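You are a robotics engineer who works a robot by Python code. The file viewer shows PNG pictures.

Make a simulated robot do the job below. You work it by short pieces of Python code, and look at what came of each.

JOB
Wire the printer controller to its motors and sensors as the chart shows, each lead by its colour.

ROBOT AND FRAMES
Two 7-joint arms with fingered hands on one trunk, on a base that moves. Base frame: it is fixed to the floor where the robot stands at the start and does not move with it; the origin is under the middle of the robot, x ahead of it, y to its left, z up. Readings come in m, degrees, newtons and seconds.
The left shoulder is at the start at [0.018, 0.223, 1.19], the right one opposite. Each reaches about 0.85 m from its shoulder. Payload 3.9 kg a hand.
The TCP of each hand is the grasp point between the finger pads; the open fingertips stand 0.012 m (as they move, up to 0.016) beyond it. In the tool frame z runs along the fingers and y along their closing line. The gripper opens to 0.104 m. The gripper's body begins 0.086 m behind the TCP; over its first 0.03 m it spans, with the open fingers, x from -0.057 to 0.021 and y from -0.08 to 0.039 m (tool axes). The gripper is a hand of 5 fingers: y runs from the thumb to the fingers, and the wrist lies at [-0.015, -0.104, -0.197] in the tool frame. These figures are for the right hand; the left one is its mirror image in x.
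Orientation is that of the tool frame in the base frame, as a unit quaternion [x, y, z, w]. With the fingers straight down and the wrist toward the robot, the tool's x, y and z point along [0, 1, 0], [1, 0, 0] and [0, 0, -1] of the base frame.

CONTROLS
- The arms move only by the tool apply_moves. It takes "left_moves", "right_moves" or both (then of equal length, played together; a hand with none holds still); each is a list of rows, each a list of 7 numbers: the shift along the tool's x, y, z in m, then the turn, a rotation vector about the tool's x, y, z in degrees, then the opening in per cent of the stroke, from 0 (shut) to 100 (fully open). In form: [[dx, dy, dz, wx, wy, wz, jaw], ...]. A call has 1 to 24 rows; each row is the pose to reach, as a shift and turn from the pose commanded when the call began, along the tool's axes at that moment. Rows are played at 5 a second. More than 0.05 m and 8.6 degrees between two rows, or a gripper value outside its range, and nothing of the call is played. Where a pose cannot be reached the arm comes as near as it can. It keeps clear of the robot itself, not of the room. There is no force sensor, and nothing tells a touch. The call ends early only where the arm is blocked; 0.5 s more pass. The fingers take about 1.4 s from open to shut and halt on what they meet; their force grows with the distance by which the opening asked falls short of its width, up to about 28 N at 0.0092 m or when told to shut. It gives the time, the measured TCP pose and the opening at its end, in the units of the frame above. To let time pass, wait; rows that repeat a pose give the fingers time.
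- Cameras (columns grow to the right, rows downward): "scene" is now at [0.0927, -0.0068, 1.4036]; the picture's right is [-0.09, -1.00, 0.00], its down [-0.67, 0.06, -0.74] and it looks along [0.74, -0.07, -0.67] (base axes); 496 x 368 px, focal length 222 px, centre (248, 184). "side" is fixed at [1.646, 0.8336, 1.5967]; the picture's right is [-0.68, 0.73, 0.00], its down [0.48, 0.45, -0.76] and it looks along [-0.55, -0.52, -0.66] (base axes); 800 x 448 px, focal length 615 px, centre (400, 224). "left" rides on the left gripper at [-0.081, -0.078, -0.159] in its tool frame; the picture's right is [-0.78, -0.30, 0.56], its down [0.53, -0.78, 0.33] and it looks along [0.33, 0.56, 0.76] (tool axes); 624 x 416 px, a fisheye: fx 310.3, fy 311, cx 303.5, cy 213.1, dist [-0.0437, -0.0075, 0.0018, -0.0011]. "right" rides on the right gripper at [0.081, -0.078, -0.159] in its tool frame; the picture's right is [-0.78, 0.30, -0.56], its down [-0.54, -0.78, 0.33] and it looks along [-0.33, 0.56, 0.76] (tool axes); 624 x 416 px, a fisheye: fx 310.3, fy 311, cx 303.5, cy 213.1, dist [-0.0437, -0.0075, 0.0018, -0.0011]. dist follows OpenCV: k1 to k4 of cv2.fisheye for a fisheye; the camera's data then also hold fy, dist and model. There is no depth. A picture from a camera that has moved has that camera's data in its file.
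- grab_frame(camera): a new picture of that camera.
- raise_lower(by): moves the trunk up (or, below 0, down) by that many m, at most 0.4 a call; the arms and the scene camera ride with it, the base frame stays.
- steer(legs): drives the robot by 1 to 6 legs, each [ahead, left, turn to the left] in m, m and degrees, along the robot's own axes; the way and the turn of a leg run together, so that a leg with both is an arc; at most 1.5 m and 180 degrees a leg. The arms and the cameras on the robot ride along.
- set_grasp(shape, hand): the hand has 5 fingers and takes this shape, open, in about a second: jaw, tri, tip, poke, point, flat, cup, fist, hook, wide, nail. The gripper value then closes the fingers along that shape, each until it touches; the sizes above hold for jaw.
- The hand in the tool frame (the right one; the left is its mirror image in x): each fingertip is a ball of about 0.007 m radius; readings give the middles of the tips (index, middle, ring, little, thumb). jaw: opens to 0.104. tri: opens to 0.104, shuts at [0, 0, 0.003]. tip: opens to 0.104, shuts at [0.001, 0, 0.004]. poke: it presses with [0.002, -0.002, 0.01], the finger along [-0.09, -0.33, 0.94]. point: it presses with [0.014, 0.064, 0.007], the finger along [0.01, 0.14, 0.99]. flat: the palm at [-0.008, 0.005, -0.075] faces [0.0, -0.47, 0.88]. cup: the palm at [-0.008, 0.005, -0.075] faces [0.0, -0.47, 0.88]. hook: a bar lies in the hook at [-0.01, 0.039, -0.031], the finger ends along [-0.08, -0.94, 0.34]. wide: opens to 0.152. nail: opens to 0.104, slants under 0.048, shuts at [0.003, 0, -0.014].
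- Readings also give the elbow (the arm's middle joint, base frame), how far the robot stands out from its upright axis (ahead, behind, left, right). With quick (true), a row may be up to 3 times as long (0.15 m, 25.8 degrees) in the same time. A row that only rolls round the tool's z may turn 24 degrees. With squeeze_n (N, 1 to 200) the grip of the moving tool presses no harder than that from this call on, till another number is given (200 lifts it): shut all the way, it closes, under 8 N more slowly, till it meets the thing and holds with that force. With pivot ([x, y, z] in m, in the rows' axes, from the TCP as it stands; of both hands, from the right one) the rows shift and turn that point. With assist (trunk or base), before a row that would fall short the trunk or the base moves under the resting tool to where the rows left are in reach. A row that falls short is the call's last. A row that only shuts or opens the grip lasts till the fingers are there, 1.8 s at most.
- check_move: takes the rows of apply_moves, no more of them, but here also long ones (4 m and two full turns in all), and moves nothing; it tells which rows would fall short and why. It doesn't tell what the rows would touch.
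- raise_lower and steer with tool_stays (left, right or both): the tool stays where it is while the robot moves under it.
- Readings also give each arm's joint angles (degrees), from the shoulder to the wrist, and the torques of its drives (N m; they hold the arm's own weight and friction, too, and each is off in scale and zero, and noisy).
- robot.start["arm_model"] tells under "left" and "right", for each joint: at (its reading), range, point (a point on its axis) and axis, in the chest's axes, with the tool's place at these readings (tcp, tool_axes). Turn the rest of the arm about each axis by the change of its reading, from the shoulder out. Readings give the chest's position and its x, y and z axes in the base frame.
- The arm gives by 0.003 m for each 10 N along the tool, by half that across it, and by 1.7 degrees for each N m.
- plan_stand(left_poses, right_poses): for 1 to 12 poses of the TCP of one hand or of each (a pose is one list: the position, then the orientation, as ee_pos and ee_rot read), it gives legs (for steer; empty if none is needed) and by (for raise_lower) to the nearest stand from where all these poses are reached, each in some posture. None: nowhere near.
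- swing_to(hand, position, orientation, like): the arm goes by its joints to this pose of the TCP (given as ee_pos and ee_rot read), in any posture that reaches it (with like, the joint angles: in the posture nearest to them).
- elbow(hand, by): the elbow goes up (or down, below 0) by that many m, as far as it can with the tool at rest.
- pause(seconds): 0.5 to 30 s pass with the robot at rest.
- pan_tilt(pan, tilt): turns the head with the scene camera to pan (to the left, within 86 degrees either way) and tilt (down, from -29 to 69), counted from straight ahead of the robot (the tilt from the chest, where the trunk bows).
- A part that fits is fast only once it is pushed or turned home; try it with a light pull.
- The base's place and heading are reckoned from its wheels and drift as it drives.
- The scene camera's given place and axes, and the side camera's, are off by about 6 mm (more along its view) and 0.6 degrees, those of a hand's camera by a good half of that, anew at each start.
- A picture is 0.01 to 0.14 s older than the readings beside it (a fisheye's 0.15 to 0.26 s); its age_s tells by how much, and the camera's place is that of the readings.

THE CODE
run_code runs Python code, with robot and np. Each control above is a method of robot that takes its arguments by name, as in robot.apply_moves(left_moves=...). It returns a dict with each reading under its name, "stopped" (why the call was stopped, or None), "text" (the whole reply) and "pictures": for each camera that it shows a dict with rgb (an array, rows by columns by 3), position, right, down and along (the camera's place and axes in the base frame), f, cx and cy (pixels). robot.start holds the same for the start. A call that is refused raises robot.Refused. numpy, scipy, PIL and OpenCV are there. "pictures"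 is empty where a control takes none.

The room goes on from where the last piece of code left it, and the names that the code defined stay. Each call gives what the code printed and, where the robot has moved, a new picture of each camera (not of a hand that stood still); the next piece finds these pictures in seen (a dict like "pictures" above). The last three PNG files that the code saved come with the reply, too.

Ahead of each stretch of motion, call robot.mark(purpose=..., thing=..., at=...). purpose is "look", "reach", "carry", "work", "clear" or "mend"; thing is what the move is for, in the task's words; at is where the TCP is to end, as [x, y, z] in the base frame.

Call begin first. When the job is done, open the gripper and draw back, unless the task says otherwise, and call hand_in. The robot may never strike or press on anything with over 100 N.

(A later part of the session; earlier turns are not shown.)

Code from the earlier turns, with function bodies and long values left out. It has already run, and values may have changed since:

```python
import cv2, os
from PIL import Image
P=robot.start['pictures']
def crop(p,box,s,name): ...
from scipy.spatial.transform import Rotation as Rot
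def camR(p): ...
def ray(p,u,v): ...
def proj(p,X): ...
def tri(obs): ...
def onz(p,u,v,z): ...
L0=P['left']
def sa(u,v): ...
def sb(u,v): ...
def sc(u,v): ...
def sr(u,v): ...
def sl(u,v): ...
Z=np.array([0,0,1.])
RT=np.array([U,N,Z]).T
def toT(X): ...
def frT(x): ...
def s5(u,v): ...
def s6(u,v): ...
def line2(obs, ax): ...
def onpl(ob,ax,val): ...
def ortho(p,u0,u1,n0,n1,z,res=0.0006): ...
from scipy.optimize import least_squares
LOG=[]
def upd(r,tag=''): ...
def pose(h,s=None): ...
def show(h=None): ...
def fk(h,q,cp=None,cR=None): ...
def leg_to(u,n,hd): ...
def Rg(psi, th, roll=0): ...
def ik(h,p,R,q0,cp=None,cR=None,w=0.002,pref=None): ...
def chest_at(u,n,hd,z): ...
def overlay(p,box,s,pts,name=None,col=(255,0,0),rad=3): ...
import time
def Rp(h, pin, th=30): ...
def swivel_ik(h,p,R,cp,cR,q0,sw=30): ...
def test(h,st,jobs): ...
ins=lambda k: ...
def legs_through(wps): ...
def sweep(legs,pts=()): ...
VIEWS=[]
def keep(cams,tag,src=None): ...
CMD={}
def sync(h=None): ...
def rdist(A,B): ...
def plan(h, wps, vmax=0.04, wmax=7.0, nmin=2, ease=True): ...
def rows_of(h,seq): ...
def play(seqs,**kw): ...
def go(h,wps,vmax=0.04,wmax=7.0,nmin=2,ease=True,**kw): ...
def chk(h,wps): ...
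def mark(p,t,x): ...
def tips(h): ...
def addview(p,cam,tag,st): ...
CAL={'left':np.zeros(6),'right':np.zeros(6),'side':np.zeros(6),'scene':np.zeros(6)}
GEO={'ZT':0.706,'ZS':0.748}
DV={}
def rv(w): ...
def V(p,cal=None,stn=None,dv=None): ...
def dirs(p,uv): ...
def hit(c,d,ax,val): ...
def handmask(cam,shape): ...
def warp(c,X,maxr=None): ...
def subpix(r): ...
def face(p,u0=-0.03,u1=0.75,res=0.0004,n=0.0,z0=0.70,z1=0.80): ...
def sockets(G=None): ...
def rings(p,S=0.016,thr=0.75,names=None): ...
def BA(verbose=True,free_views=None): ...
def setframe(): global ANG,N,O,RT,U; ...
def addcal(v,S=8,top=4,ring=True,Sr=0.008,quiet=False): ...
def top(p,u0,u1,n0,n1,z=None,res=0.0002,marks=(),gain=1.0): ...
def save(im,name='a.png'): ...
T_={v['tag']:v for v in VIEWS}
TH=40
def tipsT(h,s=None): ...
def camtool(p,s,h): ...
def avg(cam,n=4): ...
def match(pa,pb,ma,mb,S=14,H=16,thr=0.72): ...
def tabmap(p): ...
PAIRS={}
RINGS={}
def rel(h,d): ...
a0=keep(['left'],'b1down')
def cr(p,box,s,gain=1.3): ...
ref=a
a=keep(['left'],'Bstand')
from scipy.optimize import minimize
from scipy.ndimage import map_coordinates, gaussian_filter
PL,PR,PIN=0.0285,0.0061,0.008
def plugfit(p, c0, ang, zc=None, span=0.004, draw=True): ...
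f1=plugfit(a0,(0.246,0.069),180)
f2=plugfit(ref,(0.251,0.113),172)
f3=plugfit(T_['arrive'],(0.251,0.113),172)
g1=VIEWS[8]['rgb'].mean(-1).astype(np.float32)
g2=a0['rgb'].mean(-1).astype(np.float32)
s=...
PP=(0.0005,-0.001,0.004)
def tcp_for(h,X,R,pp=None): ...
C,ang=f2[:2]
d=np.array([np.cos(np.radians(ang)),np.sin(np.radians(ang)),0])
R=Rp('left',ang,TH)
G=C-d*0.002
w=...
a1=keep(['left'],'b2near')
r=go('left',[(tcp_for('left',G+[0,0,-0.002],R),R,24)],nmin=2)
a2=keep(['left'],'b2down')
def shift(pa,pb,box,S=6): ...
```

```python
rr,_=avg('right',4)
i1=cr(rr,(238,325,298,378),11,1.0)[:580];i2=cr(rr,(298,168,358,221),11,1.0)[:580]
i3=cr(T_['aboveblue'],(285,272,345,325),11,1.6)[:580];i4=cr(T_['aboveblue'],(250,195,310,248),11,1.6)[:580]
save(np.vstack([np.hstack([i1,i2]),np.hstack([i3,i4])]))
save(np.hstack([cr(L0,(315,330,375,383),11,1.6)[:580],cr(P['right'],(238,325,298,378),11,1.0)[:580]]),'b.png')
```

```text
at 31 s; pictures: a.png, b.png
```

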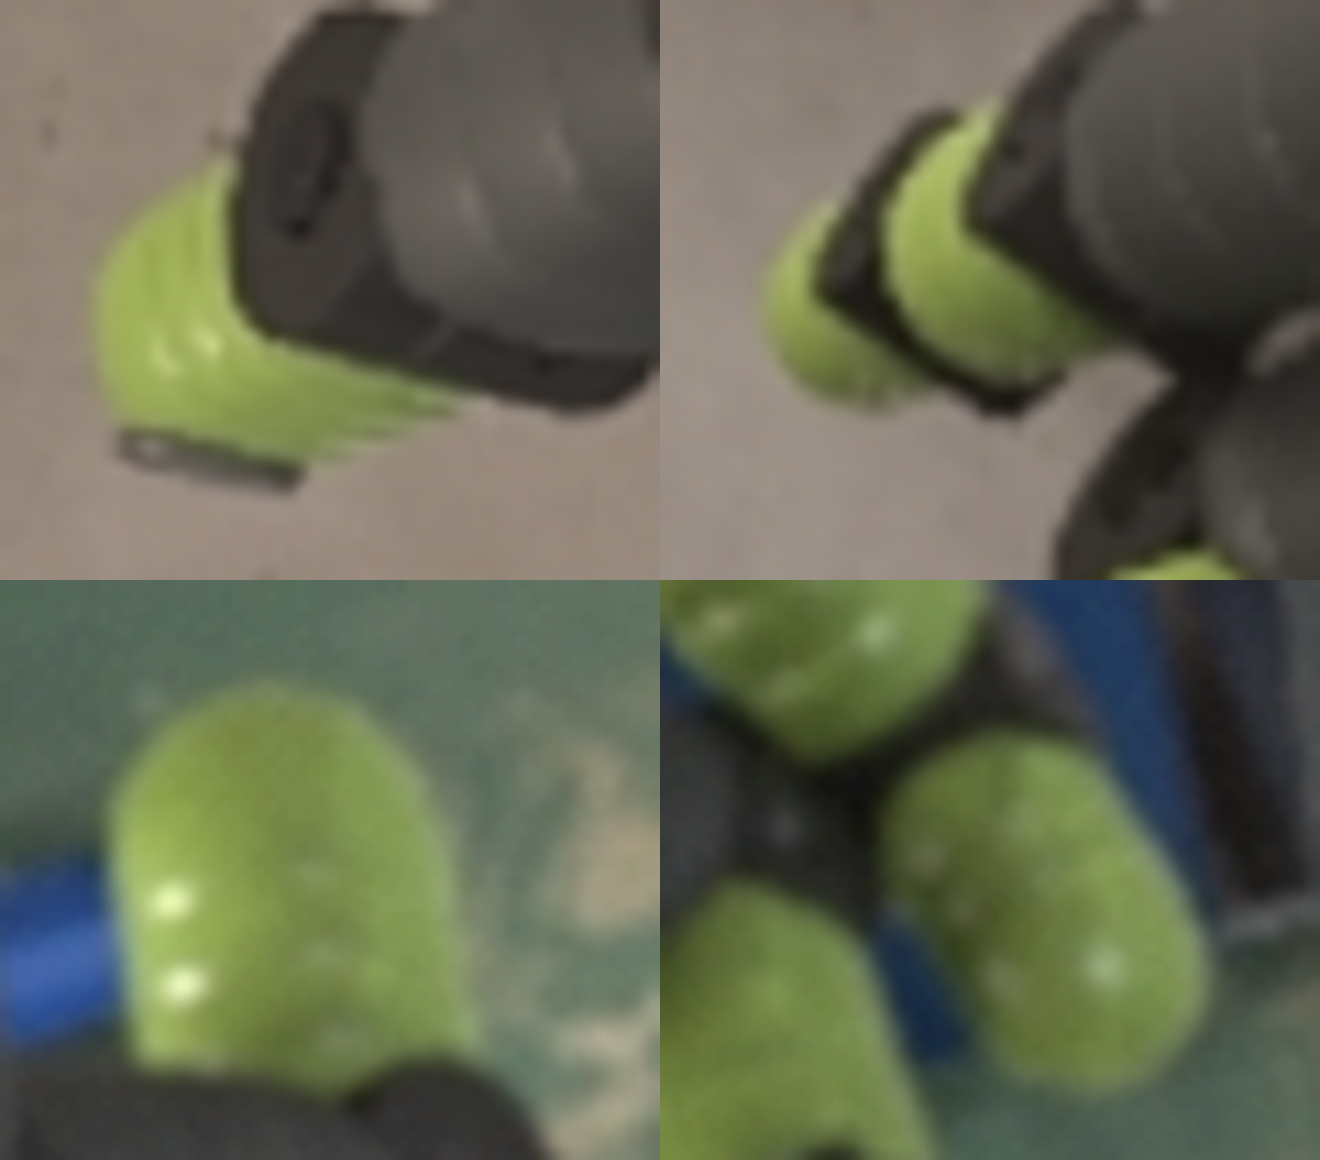

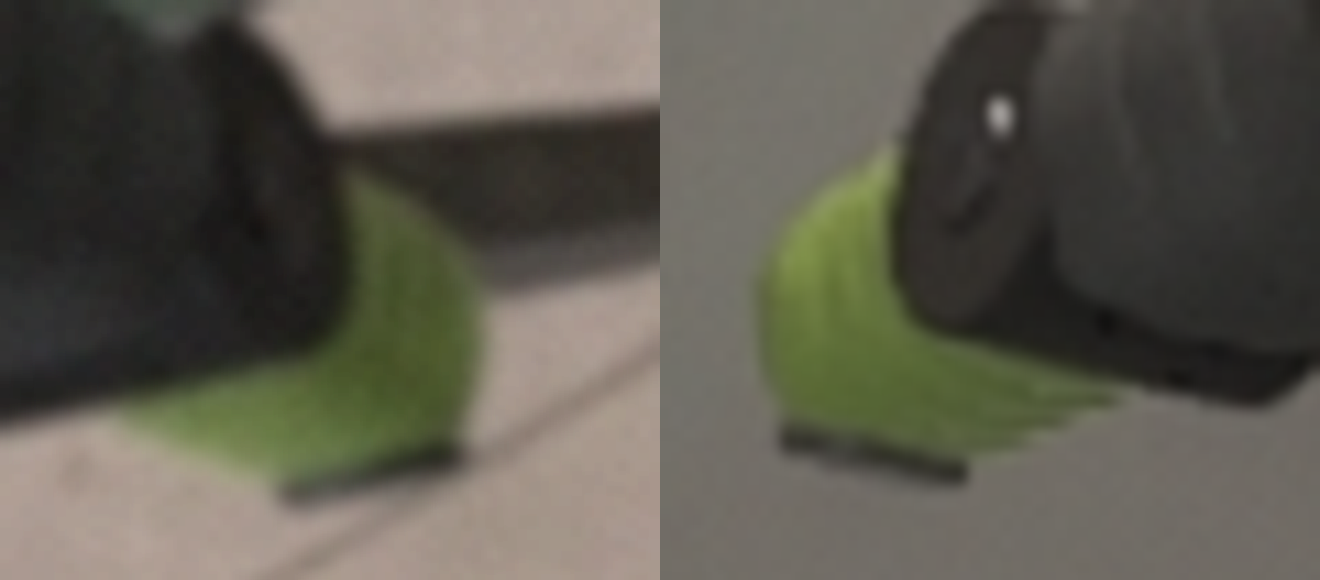

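```python
print(plugfit(a2,(0.2456,0.0674),179)[:2])
R=CMD['left'][1];p=rel('left',[0,0,0.003])
mark('reach','blue lead, first plug',p)
r=play({'left':[(p,R,24),(p,R,0)]},squeeze_n=5);print(tipsT('left'),r['left_fingertips'][0],r['left_fingertips'][4],r['left_joint torques'])
ref=keep(['left'],'b2shut')
mark('carry','blue lead, first plug to port B',rel('left',[0,0,0.028]))
r=play({'left':[(rel('left',[0,0,z]),R,0) for z in(0.005,0.012,0.02,0.028)]});print(tipsT('left'),r['left_fingertips'][0],r['left_fingertips'][4])
a=keep(['left'],'b2lift')
save(np.hstack([cr(v,(260,205,380,335),6) for v in(ref,a)]))
```

```text
plug [0.2436 0.0651 0.7053] pin 158.1 score 0.31
(array([0.2436, 0.0651, 0.7053]), np.float64(158.12338687875058))
 left T [0.2551 0.1095 0.7123] err mm [0.4 0.1 3.3] deg 0.3 w 0.0091 t 32.3
[array([0.2499, 0.0997, 0.7089]), array([0.2544, 0.1247, 0.7102])] [-0.0007, 0.0104, 0.0051] [-0.0007, -0.0149, 0.0032] [4.15, 9.08, 3.41, 5.12, 0.15, 0.24, -0.24]
 left T [0.2535 0.1083 0.7363] err mm [-1.1 -1.2 -0.7] deg 0.17 w 0.003 t 33.7
[array([0.2485, 0.1001, 0.7336]), array([0.2534, 0.122 , 0.7343])] [-0.0012, 0.0088, 0.0046] [-0.0002, -0.0136, 0.0028]
at 34 s; pictures: scene, left, side, a.png
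```

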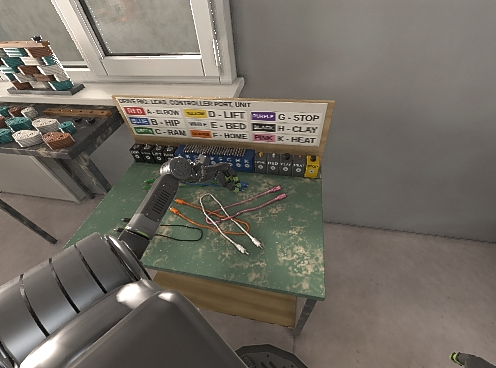

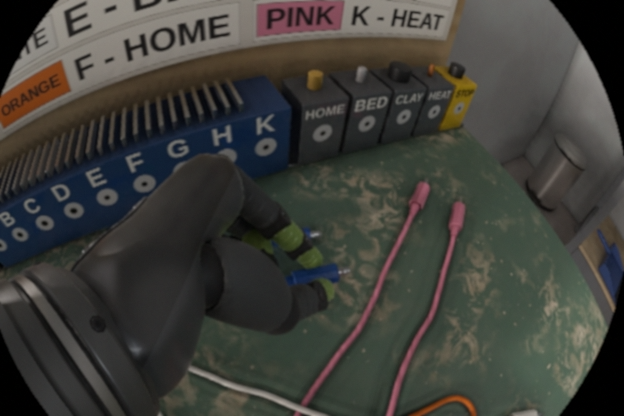

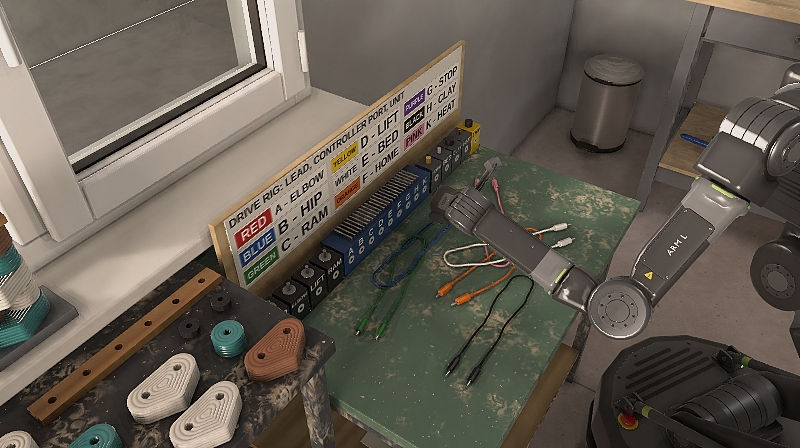

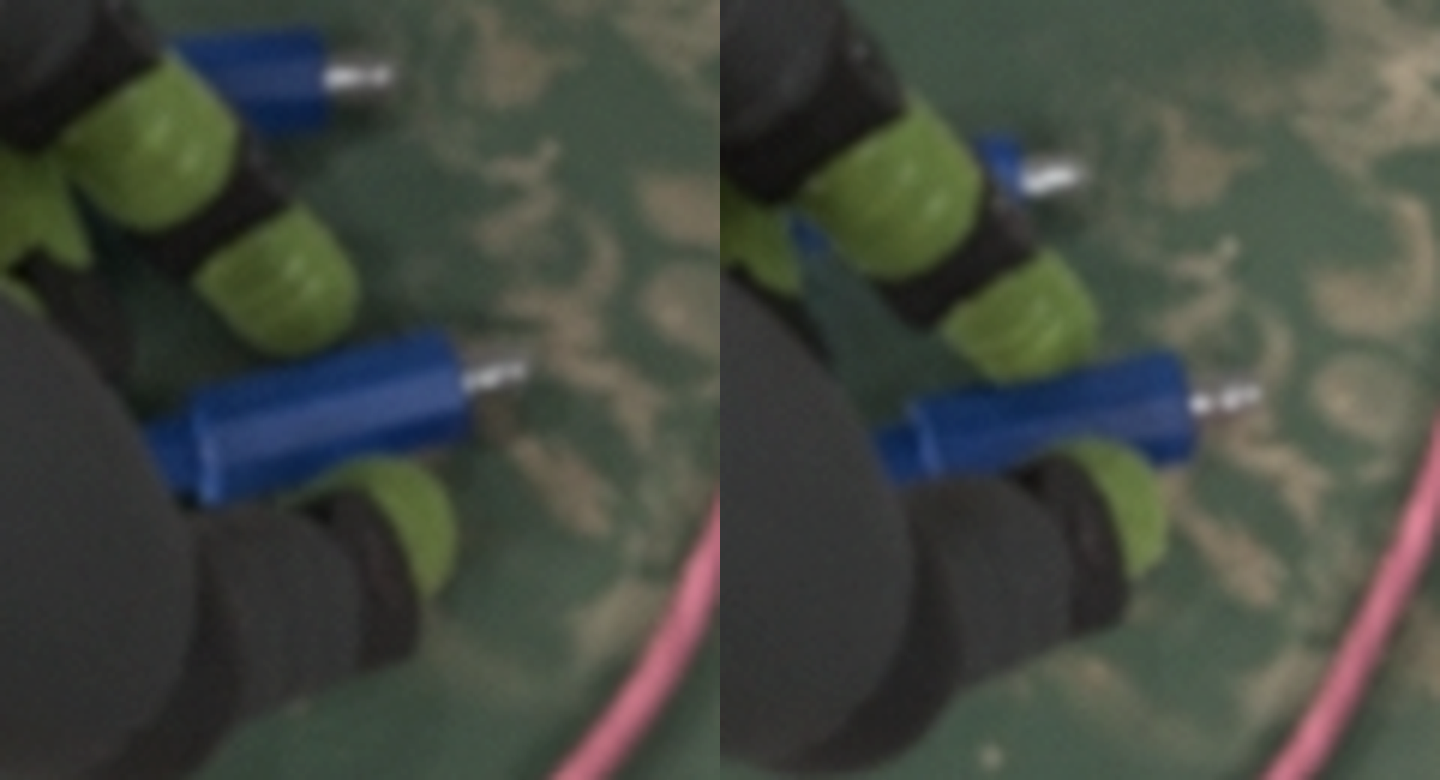

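```python
b,_=avg('left',3);time.sleep(1.0);b2,_=avg('left',3)
print(shift(a,b,(325,260,352,285)),shift(b,b2,(325,260,352,285)),shift(ref,b2,(325,260,352,285)))
r=robot.check_move(left_moves=[[0,0,0,0,0,0,0]]);print(r['text'])
sc2,_=avg('scene',4)
save(np.hstack([cr(b2,(275,235,365,315),9,1.5),cr(sc2,(215,165,260,205),18,1.3)]))
```

```text
[-0.01  0.    1.  ] [0. 0. 1.] [4.03 3.19 0.7 ]
every row is in reach
left fingertips at the last pose, as now bent (base frame): [[0.812, 0.22, 0.734], [0.857, 0.235, 0.773], [0.874, 0.237, 0.768], [0.886, 0.239, 0.765], [0.813, 0.243, 0.735]]
at 34 s; pictures: scene, side, a.png
```

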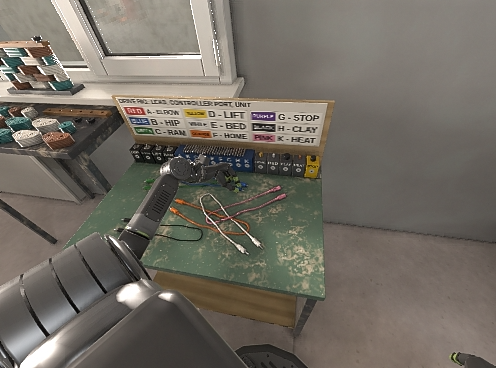

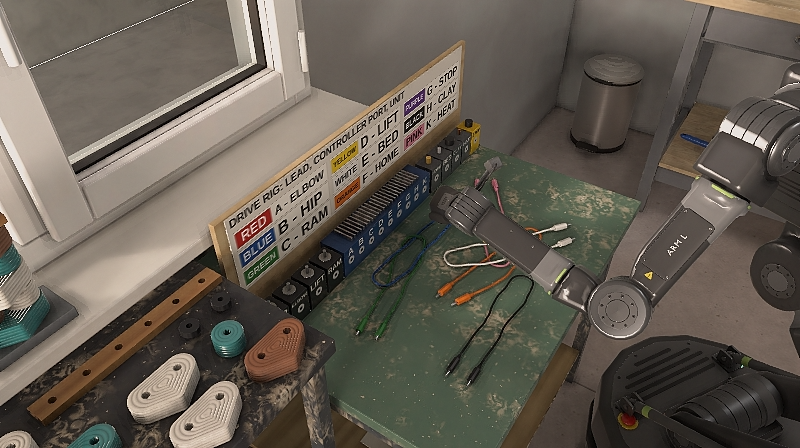

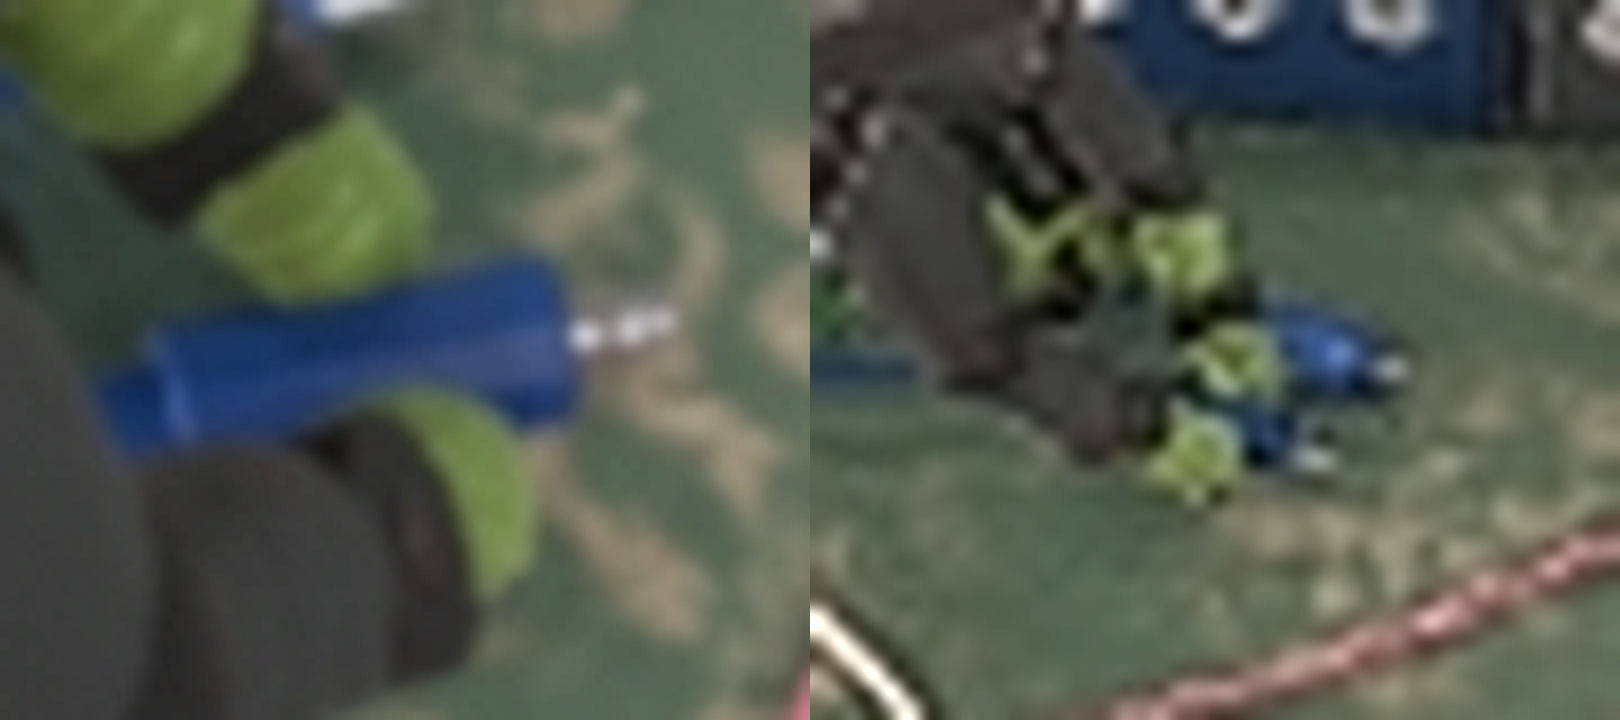

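```python
addcal(ref,quiet=True);addcal(a,quiet=True);BA(False);setframe();print(GEO['ZT'],CAL['left'])
lift=a
Cs,angs,_=plugfit(ref,(0.25,0.111),172);cs=V(ref);HP=cs['position'][2]-Cs[2];print('cam above plug',HP)
cl=V(lift);Cl,angl,im=plugfit(lift,(0.249,0.111),167,zc=cl['position'][2]-HP);save(im,'b.png')
SK=sockets();R1_=Rp('left',-90+(172.4-angl),TH)
w=[(tcp_for('left',[0.36,0.10,0.76],Rp('left',222,TH)),Rp('left',222,TH),0),(tcp_for('left',SK['B']+[0,0.05,0.004],R1_),R1_,0)]
mark('carry','blue lead, first plug to port B',w[-1][0])
r=go('left',w,vmax=0.03);print(r['left_fingertips'][0],r['left_fingertips'][4])
a=keep(['left'],'Bstand2');print(shift(lift,a,(325,260,342,285)))
save(np.hstack([cr(v,(280,190,430,335),5) for v in(lift,a)]))
```

```text
0.69881010842137 [-0.002   0.0022  0.006   0.0001  0.003   0.0056]
 plug [0.2498 0.11   0.7048] pin 172.5 score 0.59
cam above plug 0.17488484863042575
 plug [0.2494 0.1131 0.7286] pin 168.5 score 0.35
 left T [0.4766 0.0517 0.7466] err mm [-1.2 -1.3  1. ] deg 0.11 w 0.003 t 37.4
[-0.0012, 0.0088, 0.0046] [-0.0019, -0.0137, 0.003]
[ 0.16 -0.42  0.71]
at 37 s; pictures: scene, left, side, b.png, a.png
```

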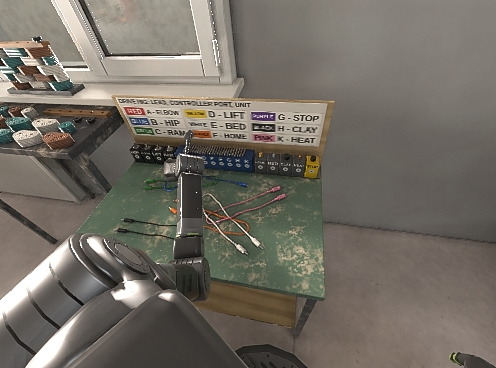

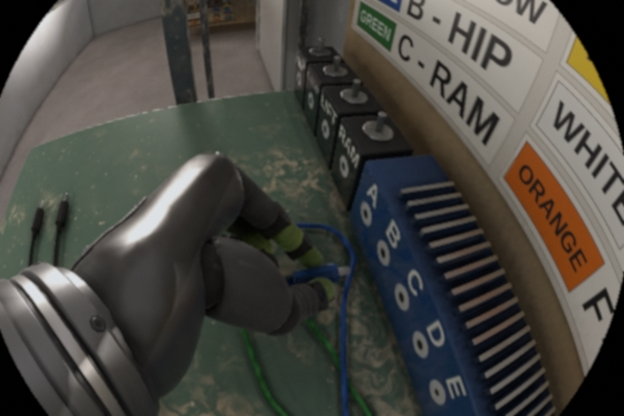

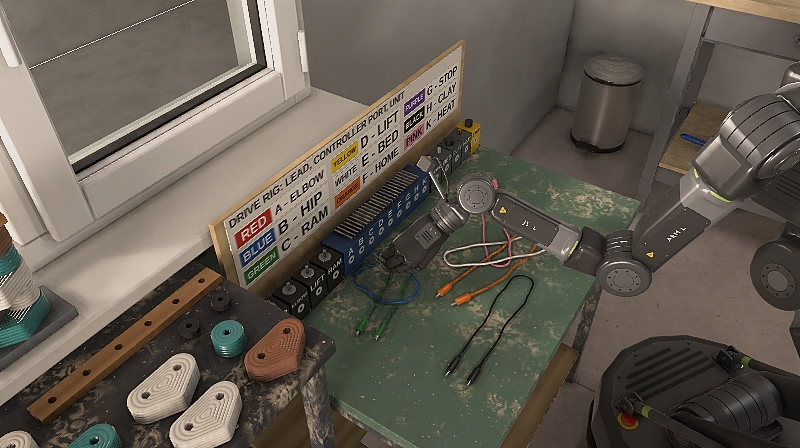

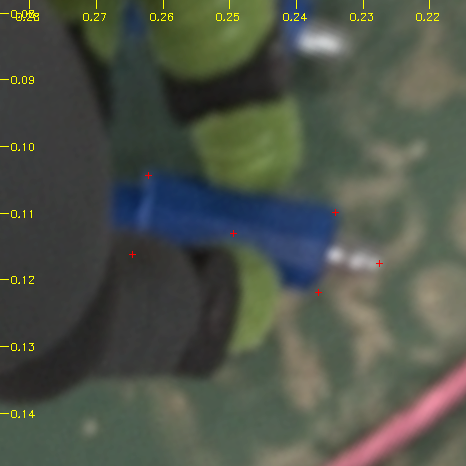

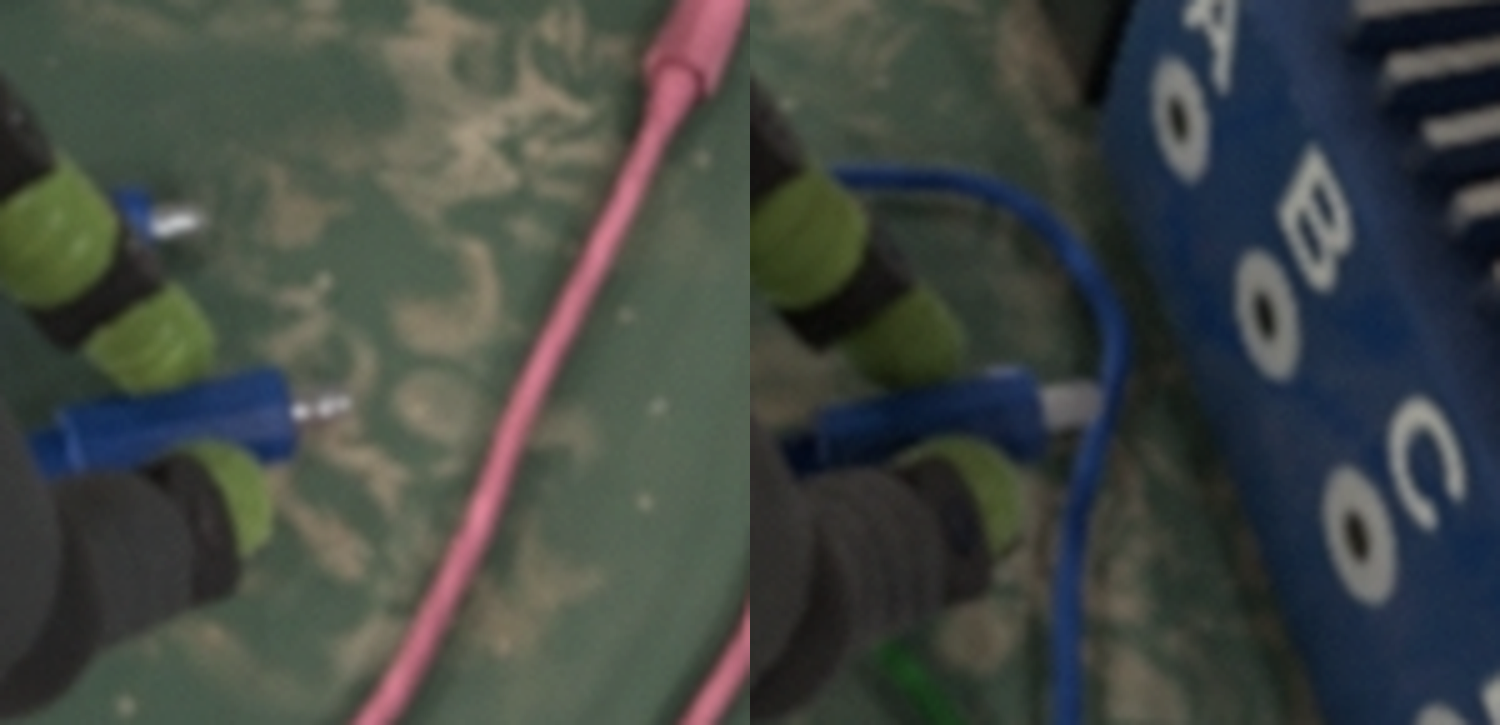

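```python
def refine(v,S=6,quiet=True,top_=3):
    addcal(v,S=S,top=top_,quiet=quiet,Sr=0.006);i0=v['id'];SK=sockets()
    prs=[(hit(V(VIEWS[i]),m[0],2,GEO['ZT']),m[1]) for (i,j),m in PAIRS.items() if j==i0]
    def res(d):
        c=V(v,dv=d);out=[d/np.r_[[.0006]*3,[.002]*3]]
        for X,dd in prs:
            e=(X-c['position'])@c['R'];out.append(((e/np.linalg.norm(e,axis=1)[:,None]-dd)*c['f']/0.6).ravel())
        for k,o_ in RINGS[i0].items():
            e=(SK[k]-c['position'])@c['R'];out.append((e/np.linalg.norm(e)-o_[0])*c['f']/0.15)
        return np.concatenate(out)
    s=least_squares(res,np.zeros(6),x_scale=.001,loss='soft_l1',f_scale=2);DV[i0]=s.x
    if not quiet: print('  dv',(s.x*1000).round(1))
    return V(v)
def look(h,tag,n=3):
    p,_=avg(h,n);return keep([h],tag,{h:p})
a=look('left','Bstand2b');ca=refine(a,quiet=False);print(ca['position'],ca['position'][2]-HP,GEO['ZS'],{k:v[2] for k,v in rings(a,S=.004).items()})
zc=ca['position'][2]-HP
im=top(a,0.445,0.51,-0.005,0.075,z=zc,res=0.0001,gain=1.9)
s,_=avg('side',4);sc2,_=avg('scene',4)
save(im);save(np.hstack([cr(s,(345,225,425,290),10,1.5),cr(sc2,(160,150,210,193),15,1.3)[:650]][:1]),'b.png')
```

```text
Bstand2b [('Bstand', 32, [-2.3, 0.6]), ('side0', 30, [-2.3, 0.5])]
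   rings {'E': (0.97, [3.5, 4.1]), 'D': (0.99, [2.7, 3.1]), 'C': (0.98, [2.3, 2.1]), 'B': (0.97, [2.2, 1.0]), 'A': (0.96, [2.5, 0.1]), 'RAM': (0.93, [3.5, -1.6]), 'LIFT': (0.88, [5.6, -3.1])}
  dv [-1.   1.6 -2.   1.   6.3 12.8]
[0.3952 0.0891 0.9139] 0.738986485166832 0.7388073296521266 {'E': array([0. , 0.1]), 'D': array([0., 0.]), 'C': array([0., 0.]), 'B': array([ 0., -0.]), 'A': array([0. , 0.1]), 'RAM': array([-0.1, -0.1]), 'LIFT': array([-0.1, -0.1]), 'ELBOW': array([0.1, 0. ]), 'HIP': array([ 0.3, -0.2])}
at 37 s; pictures: a.png, b.png
```

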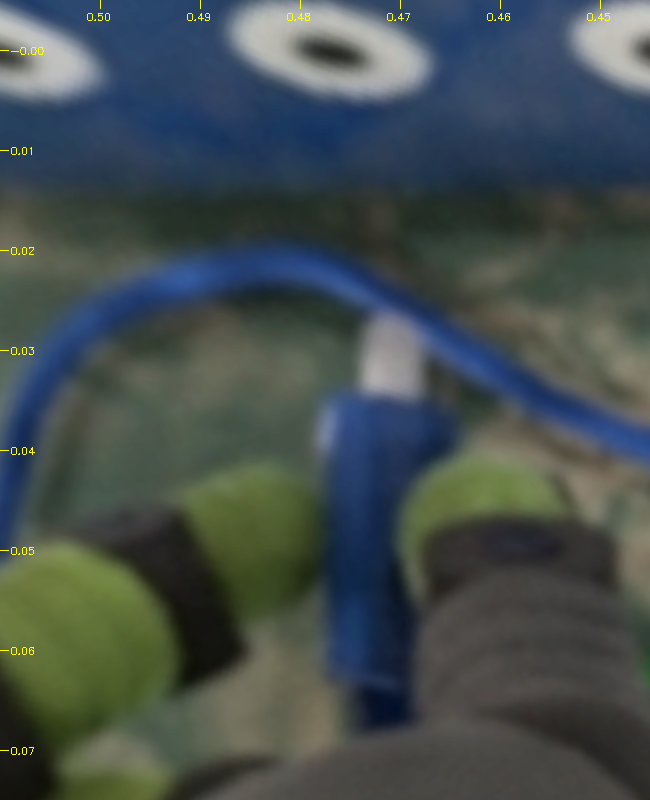

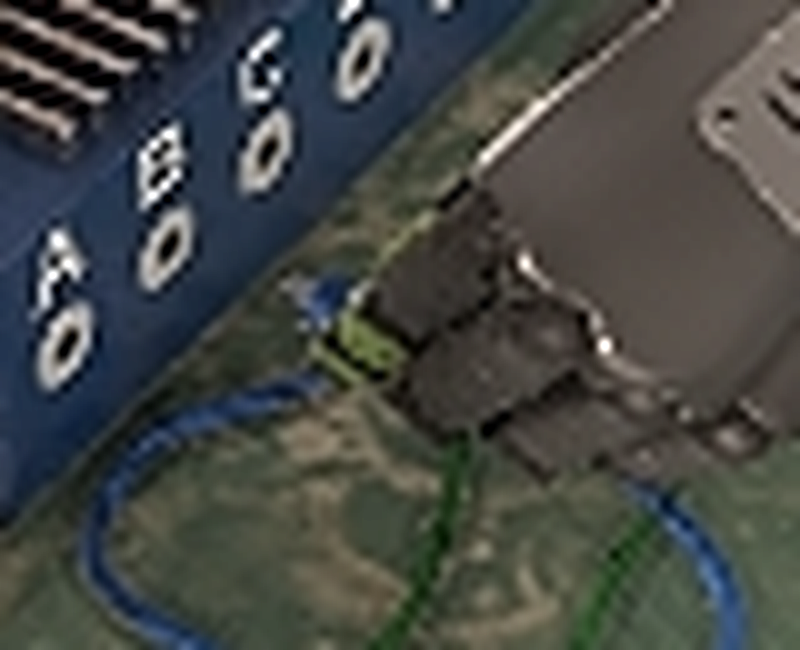

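```python
def sidev(n=6):
    p,_=avg('side',n);p.update(cam='side',stance=-1,id=-5);return p
def along_ray(c,X,dz):
    d=X-c['position'];return X+d*dz/d[2]
def epi(c,pts,s=None,half=17,sc=26,gain=1.7,name='a.png'):
    s=s or sidev();cs=V(s);q=proj(cs,pts[0]).round().astype(int);box=(q[0]-half,q[1]-half,q[0]+half,q[1]+half)
    im=np.clip(np.array(Image.fromarray(s['rgb']).crop(box).resize((2*half*sc,2*half*sc),Image.BICUBIC))*gain,0,255).astype(np.uint8)
    for X in pts:
        for dz in(-6,-4,-2,0,2,4,6):
            q=(proj(cs,along_ray(c,np.array(X),dz/1000))+.5-box[:2])*sc
            cv2.circle(im,(int(q[0]),int(q[1])),4 if dz==0 else 2,(255,0,0) if dz<=0 else (255,255,0),-1)
    for X in sockets().values():
        q=(proj(cs,X)+.5-box[:2])*sc;cv2.circle(im,(int(q[0]),int(q[1])),3,(0,255,255),-1)
    if name: save(im,name)
    return im
tip=np.array([0.4704,0.0265,zc]);base=np.array([0.4708,0.0345,zc])
s=sidev();_=epi(ca,[tip,base],s)
print({k:v[2].tolist() for k,v in rings(s,S=.004).items()})
```

```text
{'STOP': [0.5, -0.7], 'HEAT': [-0.1, -0.2], 'CLAY': [-0.2, -0.2], 'BED': [-0.7, 0.1], 'K': [0.1, 0.0], 'H': [-0.1, -0.1], 'G': [-0.4, -0.2], 'F': [0.0, 0.1], 'E': [0.1, -0.0], 'D': [0.1, -0.0], 'C': [0.2, -0.0], 'B': [0.4, 0.1], 'A': [0.2, 0.2], 'RAM': [0.2, 0.1], 'LIFT': [0.1, 0.0], 'ELBOW': [0.2, 0.3]}
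at 37 s; pictures: a.png
```

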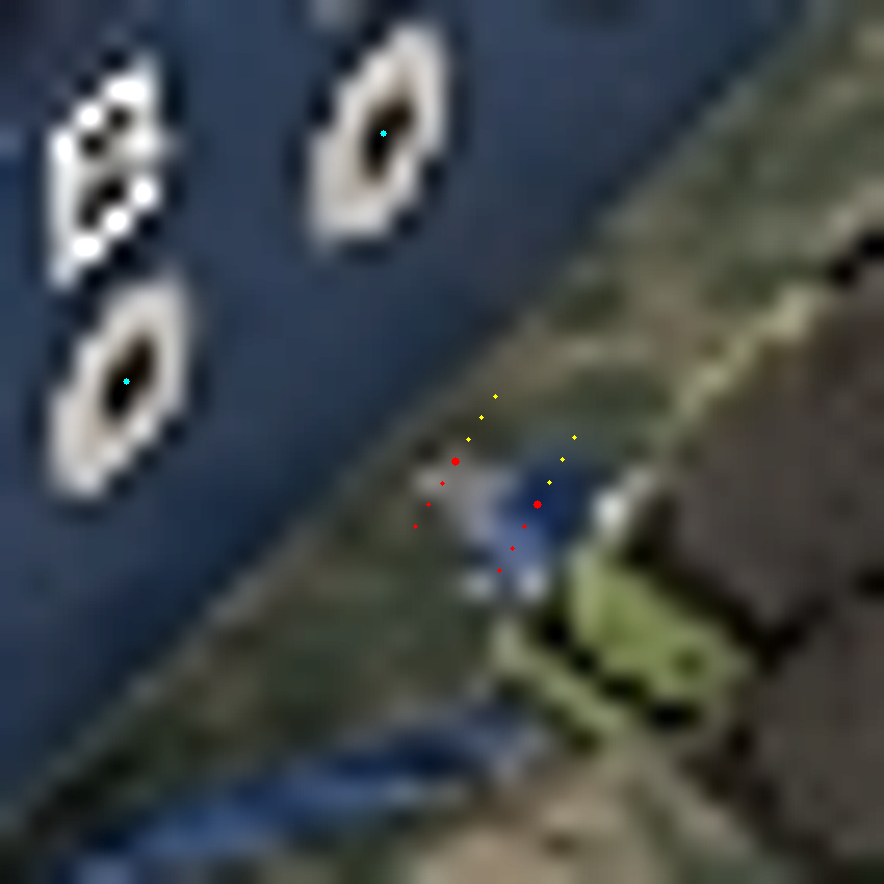

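```python
T0=along_ray(ca,tip,-0.0018);B0=along_ray(ca,base,-0.0016)
tipc=(T0-ca['position'])@ca['R'];basec=(B0-ca['position'])@ca['R']
SK=sockets();d=SK['B']+[0,0.004,0]-T0;print(SK['B'],T0,d)
R=CMD['left'][1]
mark('carry','blue lead, first plug to port B',rel('left',d))
r=go('left',[(rel('left',d*[.85,.55,.85]),R,0),(rel('left',d),R,0)],vmax=0.012)
a=look('left','Bnear');cb=refine(a,quiet=False)
T1=cb['position']+cb['R']@tipc;B1=cb['position']+cb['R']@basec;print('tip-socket mm',(T1-SK['B'])*1000)
im=top(a,SK['B'][0]-0.03,SK['B'][0]+0.03,-0.012,0.05,z=T1[2],res=0.00007,gain=1.9,marks=[T1,B1,SK['B']])
e=epi(cb,[T1,B1],name=None);save(np.hstack([im[:884],e]))
```

```text
[0.477  0.     0.7388] [0.4712 0.0259 0.7372] [ 0.0058 -0.0219  0.0016]
 left T [0.4804 0.0302 0.7482] err mm [-3.2 -0.9  1. ] deg 0.27 w 0.003 t 38.5
Bnear [('Bstand2b', 16, [2.6, -3.3])]
   rings {}
  dv [-1.2  1.1 -0.4 -2.8 -5.5 -1.7]
tip-socket mm [ 2.8367  5.0159 -0.0609]
at 39 s; pictures: scene, left, side, a.png
```

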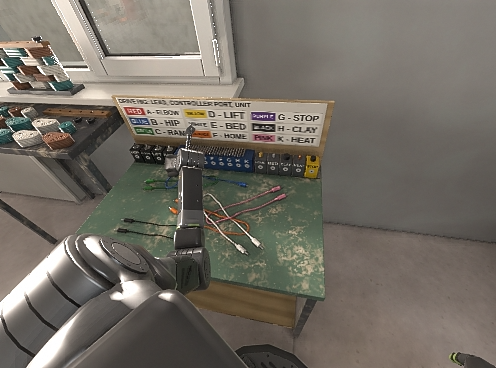

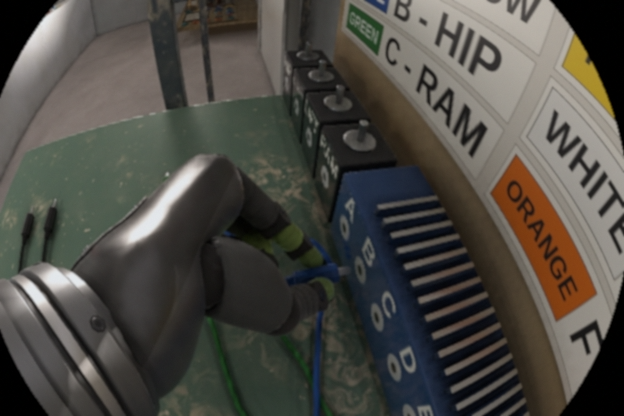

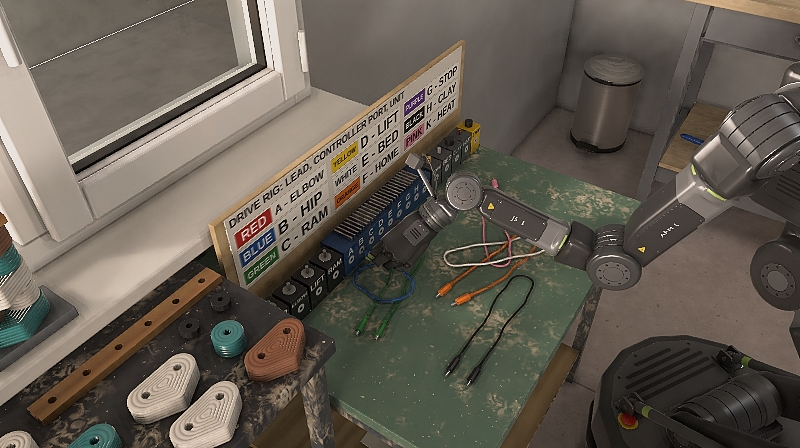

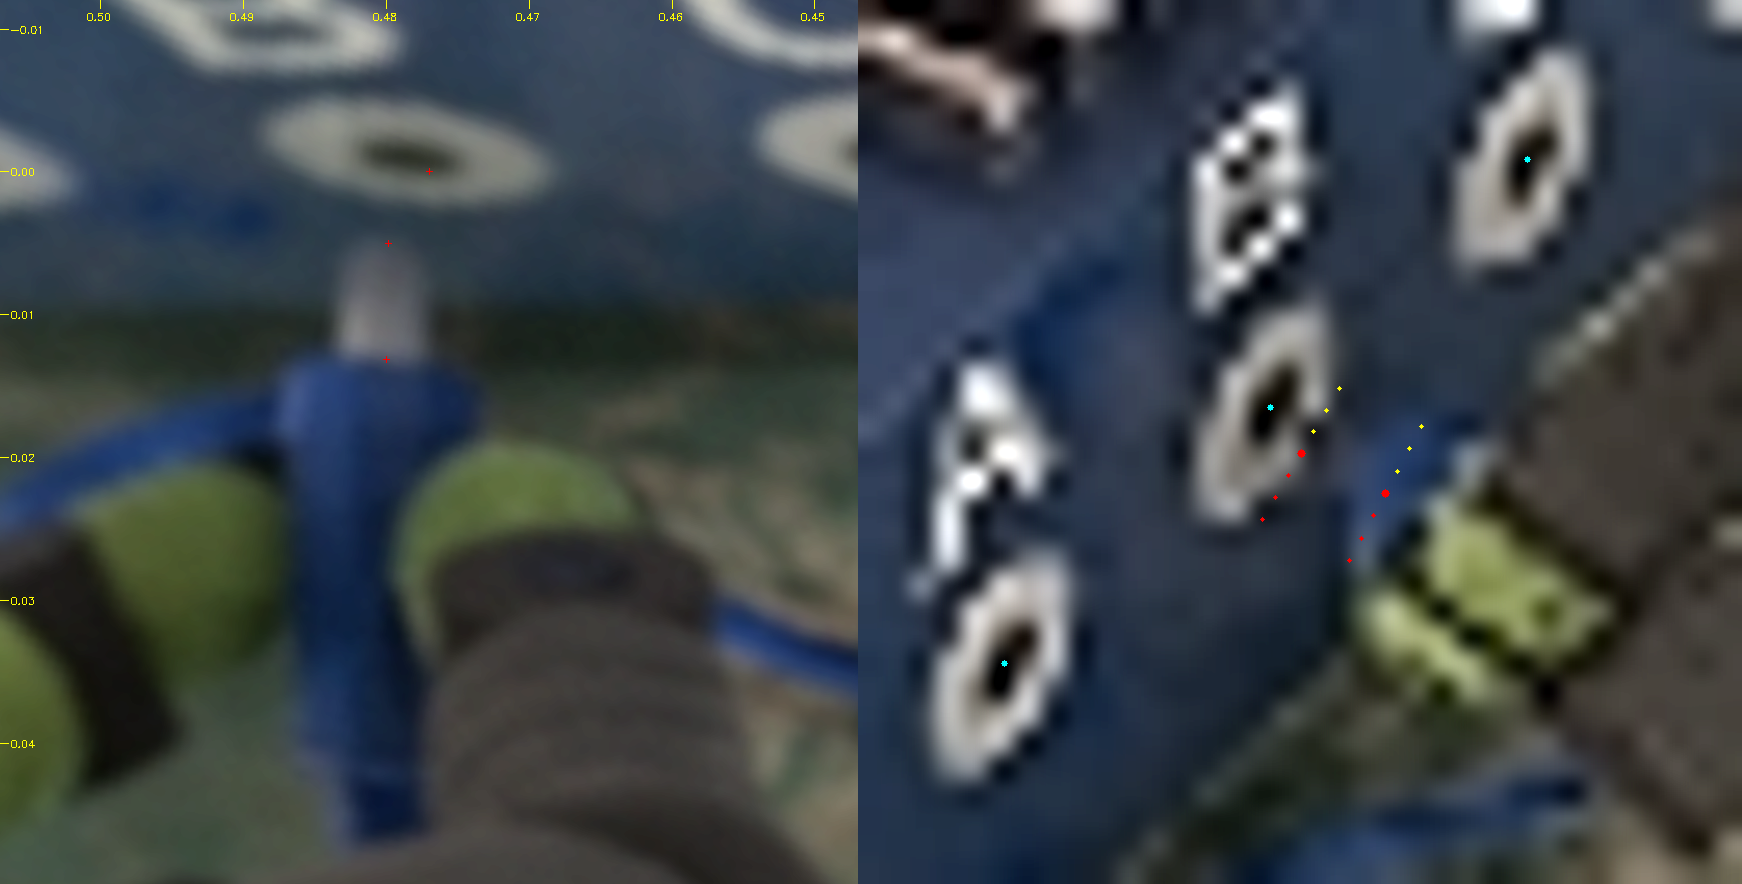

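```python
def rings(p,S=0.016,thr=0.75,names=None):
    # ring centres, matched in the picture itself against a rendered ring
    c=V(p);out={};g=p['rgb'].min(-1).astype(np.float32);hm=handmask(p['cam'],p['rgb'].shape)>0;H_,W_=g.shape
    for k,X in sockets().items():
        if names and k not in names: continue
        D=c['position']-X;r=np.linalg.norm(D)
        if D[1]/r<0.12 or (X-c['position'])@c['along']<0.03: continue
        t=np.linspace(0,2*np.pi,24);rim=proj(c,X+0.0115*np.c_[np.cos(t),0*t,np.sin(t)]);q=proj(c,X)
        x0,y0=np.floor(rim.min(0)-2).astype(int);x1,y1=np.ceil(rim.max(0)+3).astype(int);s_=int(np.ceil(S/r*c['f']))+1
        if x0-s_<0 or y0-s_<0 or x1+s_>=W_ or y1+s_>=H_ or hm[y0:y1,x0:x1].mean()<0.9: continue
        ys,xs=np.meshgrid(y0+(np.arange((y1-y0)*4)-1.5)/4,x0+(np.arange((x1-x0)*4)-1.5)/4,indexing='ij')
        Y=hit(c,dirs(p,np.c_[xs.ravel(),ys.ravel()]),1,0)-X;rr=np.hypot(Y[:,0],Y[:,2]).reshape(xs.shape)
        T=cv2.resize(cv2.GaussianBlur(((rr<0.009)&(rr>0.003)).astype(np.float32),(0,0),4*{'left':1.0,'right':0.7,'side':0.5}[p['cam']]),(x1-x0,y1-y0),interpolation=cv2.INTER_AREA)
        M=cv2.dilate((cv2.resize((rr<0.0105).astype(np.float32),(x1-x0,y1-y0),interpolation=cv2.INTER_AREA)>0.3).astype(np.uint8),np.ones((3,3),np.uint8)).astype(np.float32)
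        res=np.nan_to_num(cv2.matchTemplate(g[y0-s_:y1+s_,x0-s_:x1+s_],T,cv2.TM_CCOEFF_NORMED,mask=M),nan=0,posinf=0,neginf=0);s=subpix(res)
        if s is None or s[2]<thr: continue
        dq=np.array(s[:2])-s_;out[k]=(dirs(p,q+dq)[0],round(float(s[2]),2),dq.round(1))
    return out
def refine(v,S=8,quiet=True,top_=3,skip=()):
    addcal(v,S=S,top=top_,quiet=True,ring=False);i0=v['id'];SK=sockets()
    prs=[(hit(V(VIEWS[i]),m[0],2,GEO['ZT']),m[1]) for (i,j),m in PAIRS.items() if j==i0]
    def res(d):
        c=V(v,dv=d);out=[d/np.r_[[.001]*3,[.004]*3]]
        for X,dd in prs:
            e=(X-c['position'])@c['R'];out.append(((e/np.linalg.norm(e,axis=1)[:,None]-dd)*c['f']/0.6).ravel())
        for k,o_ in RINGS[i0].items():
            e=(SK[k]-c['position'])@c['R'];out.append((e/np.linalg.norm(e)-o_[0])*c['f']/0.15)
        return np.concatenate(out)
    for it in range(2):
        RINGS[i0]={k:o for k,o in rings(v,S=(0.007,0.003)[it],thr=0.9).items() if k not in skip}
        DV[i0]=least_squares(res,DV.get(i0,np.zeros(6)),x_scale=.001,loss='soft_l1',f_scale=2).x
    if not quiet: print('  dv',(DV[i0]*1000).round(1),'tab',[len(x[0]) for x in prs],{k:(o[1],o[2].tolist()) for k,o in rings(v,S=.003,thr=.9).items()})
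    return V(v)
DV.pop(a['id']);cb=refine(a,quiet=False)
T1=cb['position']+cb['R']@tipc;B1=cb['position']+cb['R']@basec;print('tip-socket mm',(T1-SK['B'])*1000)
for v in VIEWS[-9:]: print(v['tag'],(DV.get(v['id'],np.zeros(6))*1000).round(1),v['st']['robot x, y, heading'],v['st']['left_joint angles'],v.get('age_s'))
```

```text
dv [-2.4  3.1 -0.9  1.2 -2.7  1.6] tab [41, 24] {'D': (0.96, [-0.0, -0.0]), 'C': (0.95, [0.0, -0.1]), 'B': (0.94, [-0.0, 0.0]), 'A': (0.96, [-0.0, -0.2]), 'RAM': (0.96, [-0.0, -0.0]), 'LIFT': (0.96, [0.1, 0.1]), 'ELBOW': (0.97, [0.1, -0.0]), 'HIP': (0.94, [-0.1, 0.0])}
tip-socket mm [ 1.7515  6.0409 -0.5806]
b1shut [ 0.2 -0.4 -0.2 -0.2 -1.3  1.4] [0.537, 0.814, -110.7] [14.5, 22.2, 38.8, 83.7, 52.0, -69.3, 2.3] 0.222
Bstand [ 0.   0.1  0.2 -0.8 -0.2 -0.2] [0.537, 0.814, -110.7] [16.9, 12.5, 46.4, 97.4, -26.4, -68.7, 86.3] 0.209
b2near [0. 0. 0. 0. 0. 0.] [0.537, 0.814, -110.7] [-0.5, 35.4, 28.4, 89.0, 71.7, -60.5, 5.5] 0.196
b2down [0. 0. 0. 0. 0. 0.] [0.537, 0.8141, -110.7] [-0.2, 34.8, 28.1, 87.2, 72.3, -59.5, 3.4] 0.214
b2shut [ 1.2 -0.3 -0.1  1.9 -0.4  0.8] [0.537, 0.814, -110.7] [-0.4, 34.8, 28.2, 87.6, 72.1, -59.6, 3.8] 0.215
b2lift [-0.6  0.3  1.3  1.3  0.5 -0.1] [0.537, 0.814, -110.7] [-0.8, 36.5, 29.1, 91.3, 71.4, -61.7, 8.2] 0.199
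Bstand2 [0. 0. 0. 0. 0. 0.] [0.537, 0.814, -110.7] [20.5, 13.7, 44.8, 92.6, -31.4, -69.4, 91.0] 0.22
Bstand2b [-1.   1.6 -2.   1.   6.3 12.8] [0.537, 0.814, -110.7] [20.5, 13.7, 44.8, 92.6, -31.4, -69.4, 91.0] 0.22
Bnear [-2.4  3.1 -0.9  1.2 -2.7  1.6] [0.537, 0.814, -110.7] [23.5, 16.2, 44.3, 87.3, -31.9, -67.9, 91.6] 0.221
at 39 s; pictures: none, as the robot has not moved
```

```python
for v in VIEWS:
    if v['id'] in DV and v['stance']==2 and v['cam']=='left':
        c=V(v);c0=V(v,dv=np.zeros(6));P_=c0['position']+c0['R']@tipc;Q_=c['position']+c['R']@tipc
        print('%-10s'%v['tag'],'true-reported at tip mm',((Q_-P_)*1000).round(1),'rot mrad',(Rot.from_matrix(c['R']@c0['R'].T).as_rotvec()*1000).round(1),'cam/tool',camtool(v,v['st'],'left')[0],'fk-read',((fk('left',v['st']['left_joint angles'],np.array(v['st']['chest position']),np.array(v['st']['chest axes']).T)[0]-v['st']['left_ee_pos'])@RT*1000).round(1),v['st']['chest position'])
```

```text
arrive     true-reported at tip mm [ 0.8  0.9 -1. ] rot mrad [ 2.1 -1.   3.9] cam/tool [-0.082  -0.0777 -0.1589] fk-read [-0.7 -0.1 -0.4] [0.5453, 0.8333, 1.1899]
arrive2    true-reported at tip mm [ 0.2 -0.  -0.8] rot mrad [ 0.4 -0.4  1. ] cam/tool [-0.0816 -0.078  -0.1587] fk-read [-0.3 -0.5  2.1] [0.5356, 0.8108, 1.1]
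aboveblue  true-reported at tip mm [-0.2 -0.1  0.6] rot mrad [-1.4  1.2 -1.6] cam/tool [-0.0808 -0.0785 -0.1581] fk-read [-0.4 -0.3  1.6] [0.5355, 0.8098, 1.0987]
b1near     true-reported at tip mm [ 1.1 -0.5 -0.9] rot mrad [0.1 0.2 0.4] cam/tool [-0.081  -0.0786 -0.1582] fk-read [-0.3 -1.3  0.4] [0.5355, 0.8098, 1.0986]
b1down     true-reported at tip mm [-0.1  0.3  0.8] rot mrad [-0.8 -1.7 -0.4] cam/tool [-0.0826 -0.0775 -0.1573] fk-read [-2.2  1.2  1.6] [0.5354, 0.8126, 1.099]
b1shut     true-reported at tip mm [ 0.1 -0.2  0.3] rot mrad [-0.4 -1.9 -0.3] cam/tool [-0.0825 -0.0777 -0.1572] fk-read [-1.8  1.1  1.4] [0.5355, 0.8125, 1.099]
Bstand     true-reported at tip mm [-0.1  0.  -0.3] rot mrad [0.3 0.8 0.2] cam/tool [-0.0815 -0.0796 -0.1584] fk-read [-1.4  1.7  0.6] [0.5356, 0.8121, 1.0994]
b2shut     true-reported at tip mm [-1.2  0.   0.5] rot mrad [-2.1  0.  -0.3] cam/tool [-0.0814 -0.0772 -0.1585] fk-read [-1.8  0.  -0. ] [0.5361, 0.8115, 1.0985]
b2lift     true-reported at tip mm [ 0.1 -0.9 -1.1] rot mrad [-1.   1.  -0.1] cam/tool [-0.0827 -0.0795 -0.1589] fk-read [-1.3  1.4  1.7] [0.5364, 0.8111, 1.0985]
Bstand2b   true-reported at tip mm [-2.6  0.9  0.6] rot mrad [  2.1  -2.5 -13.9] cam/tool [-0.0801 -0.079  -0.1584] fk-read [-0.9  1.2 -0.2] [0.536, 0.8112, 1.0989]
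Bnear      true-reported at tip mm [-2.   3.4 -1.3] rot mrad [ 2.7 -1.9  0.4] cam/tool [-0.0817 -0.0753 -0.1591] fk-read [1.7 1.  0.2] [0.5361, 0.8111, 1.0989]
at 39 s; pictures: none, as the robot has not moved
```

```python
def state(h,k,tag,show_=True,side=True,gain=1.9):
    a=look(h,tag);c=refine(a,skip=(k,) if False else ());S=sockets()[k]
    T1=c['position']+c['R']@tipc;B1=c['position']+c['R']@basec;print(' tip-socket mm',((T1-S)*1000).round(1),'rings',len(RINGS[a['id']]),'dv',(DV[a['id']]*1000).round(1))
    if show_:
        im=top(a,S[0]-0.03,S[0]+0.03,-0.012,0.05,z=T1[2],res=0.0001,gain=gain,marks=[T1,B1,S])[:612]
        save(np.hstack([im,epi(c,[T1,B1],name=None,sc=18)]) if side else im)
    return a,c,T1
mark('work','blue lead, first plug into port B',rel('left',[-0.0017,-0.014,0]))
r=play({'left':[(rel('left',[-0.0017,-0.002,0.0003]),R,0),(rel('left',[-0.0017,-0.005,0.0003]),R,0),(rel('left',[-0.0017,-0.008,0.0003]),R,0),(rel('left',[-0.0017,-0.010,0.0003]),R,0)]})
print(r['left_joint torques'],r['left_fingertips'][0],r['left_fingertips'][4])
a,c,T1=state('left','B','Bin1')
```

```text
left T [0.4806 0.023  0.7471] err mm [-1.4  1.8 -0.4] deg 0.19 w 0.0025 t 39.8
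[10.69, 9.24, -0.31, 7.12, -0.09, 1.45, -0.08] [-0.0013, 0.0082, 0.0051] [0.0001, -0.0137, 0.0033]
 tip-socket mm [ 0.7 -4.6 -0.5] rings 4 dv [-0.   2.2  0.2  2.  -2.7 -1.1]
at 40 s; pictures: scene, left, side, a.png
```

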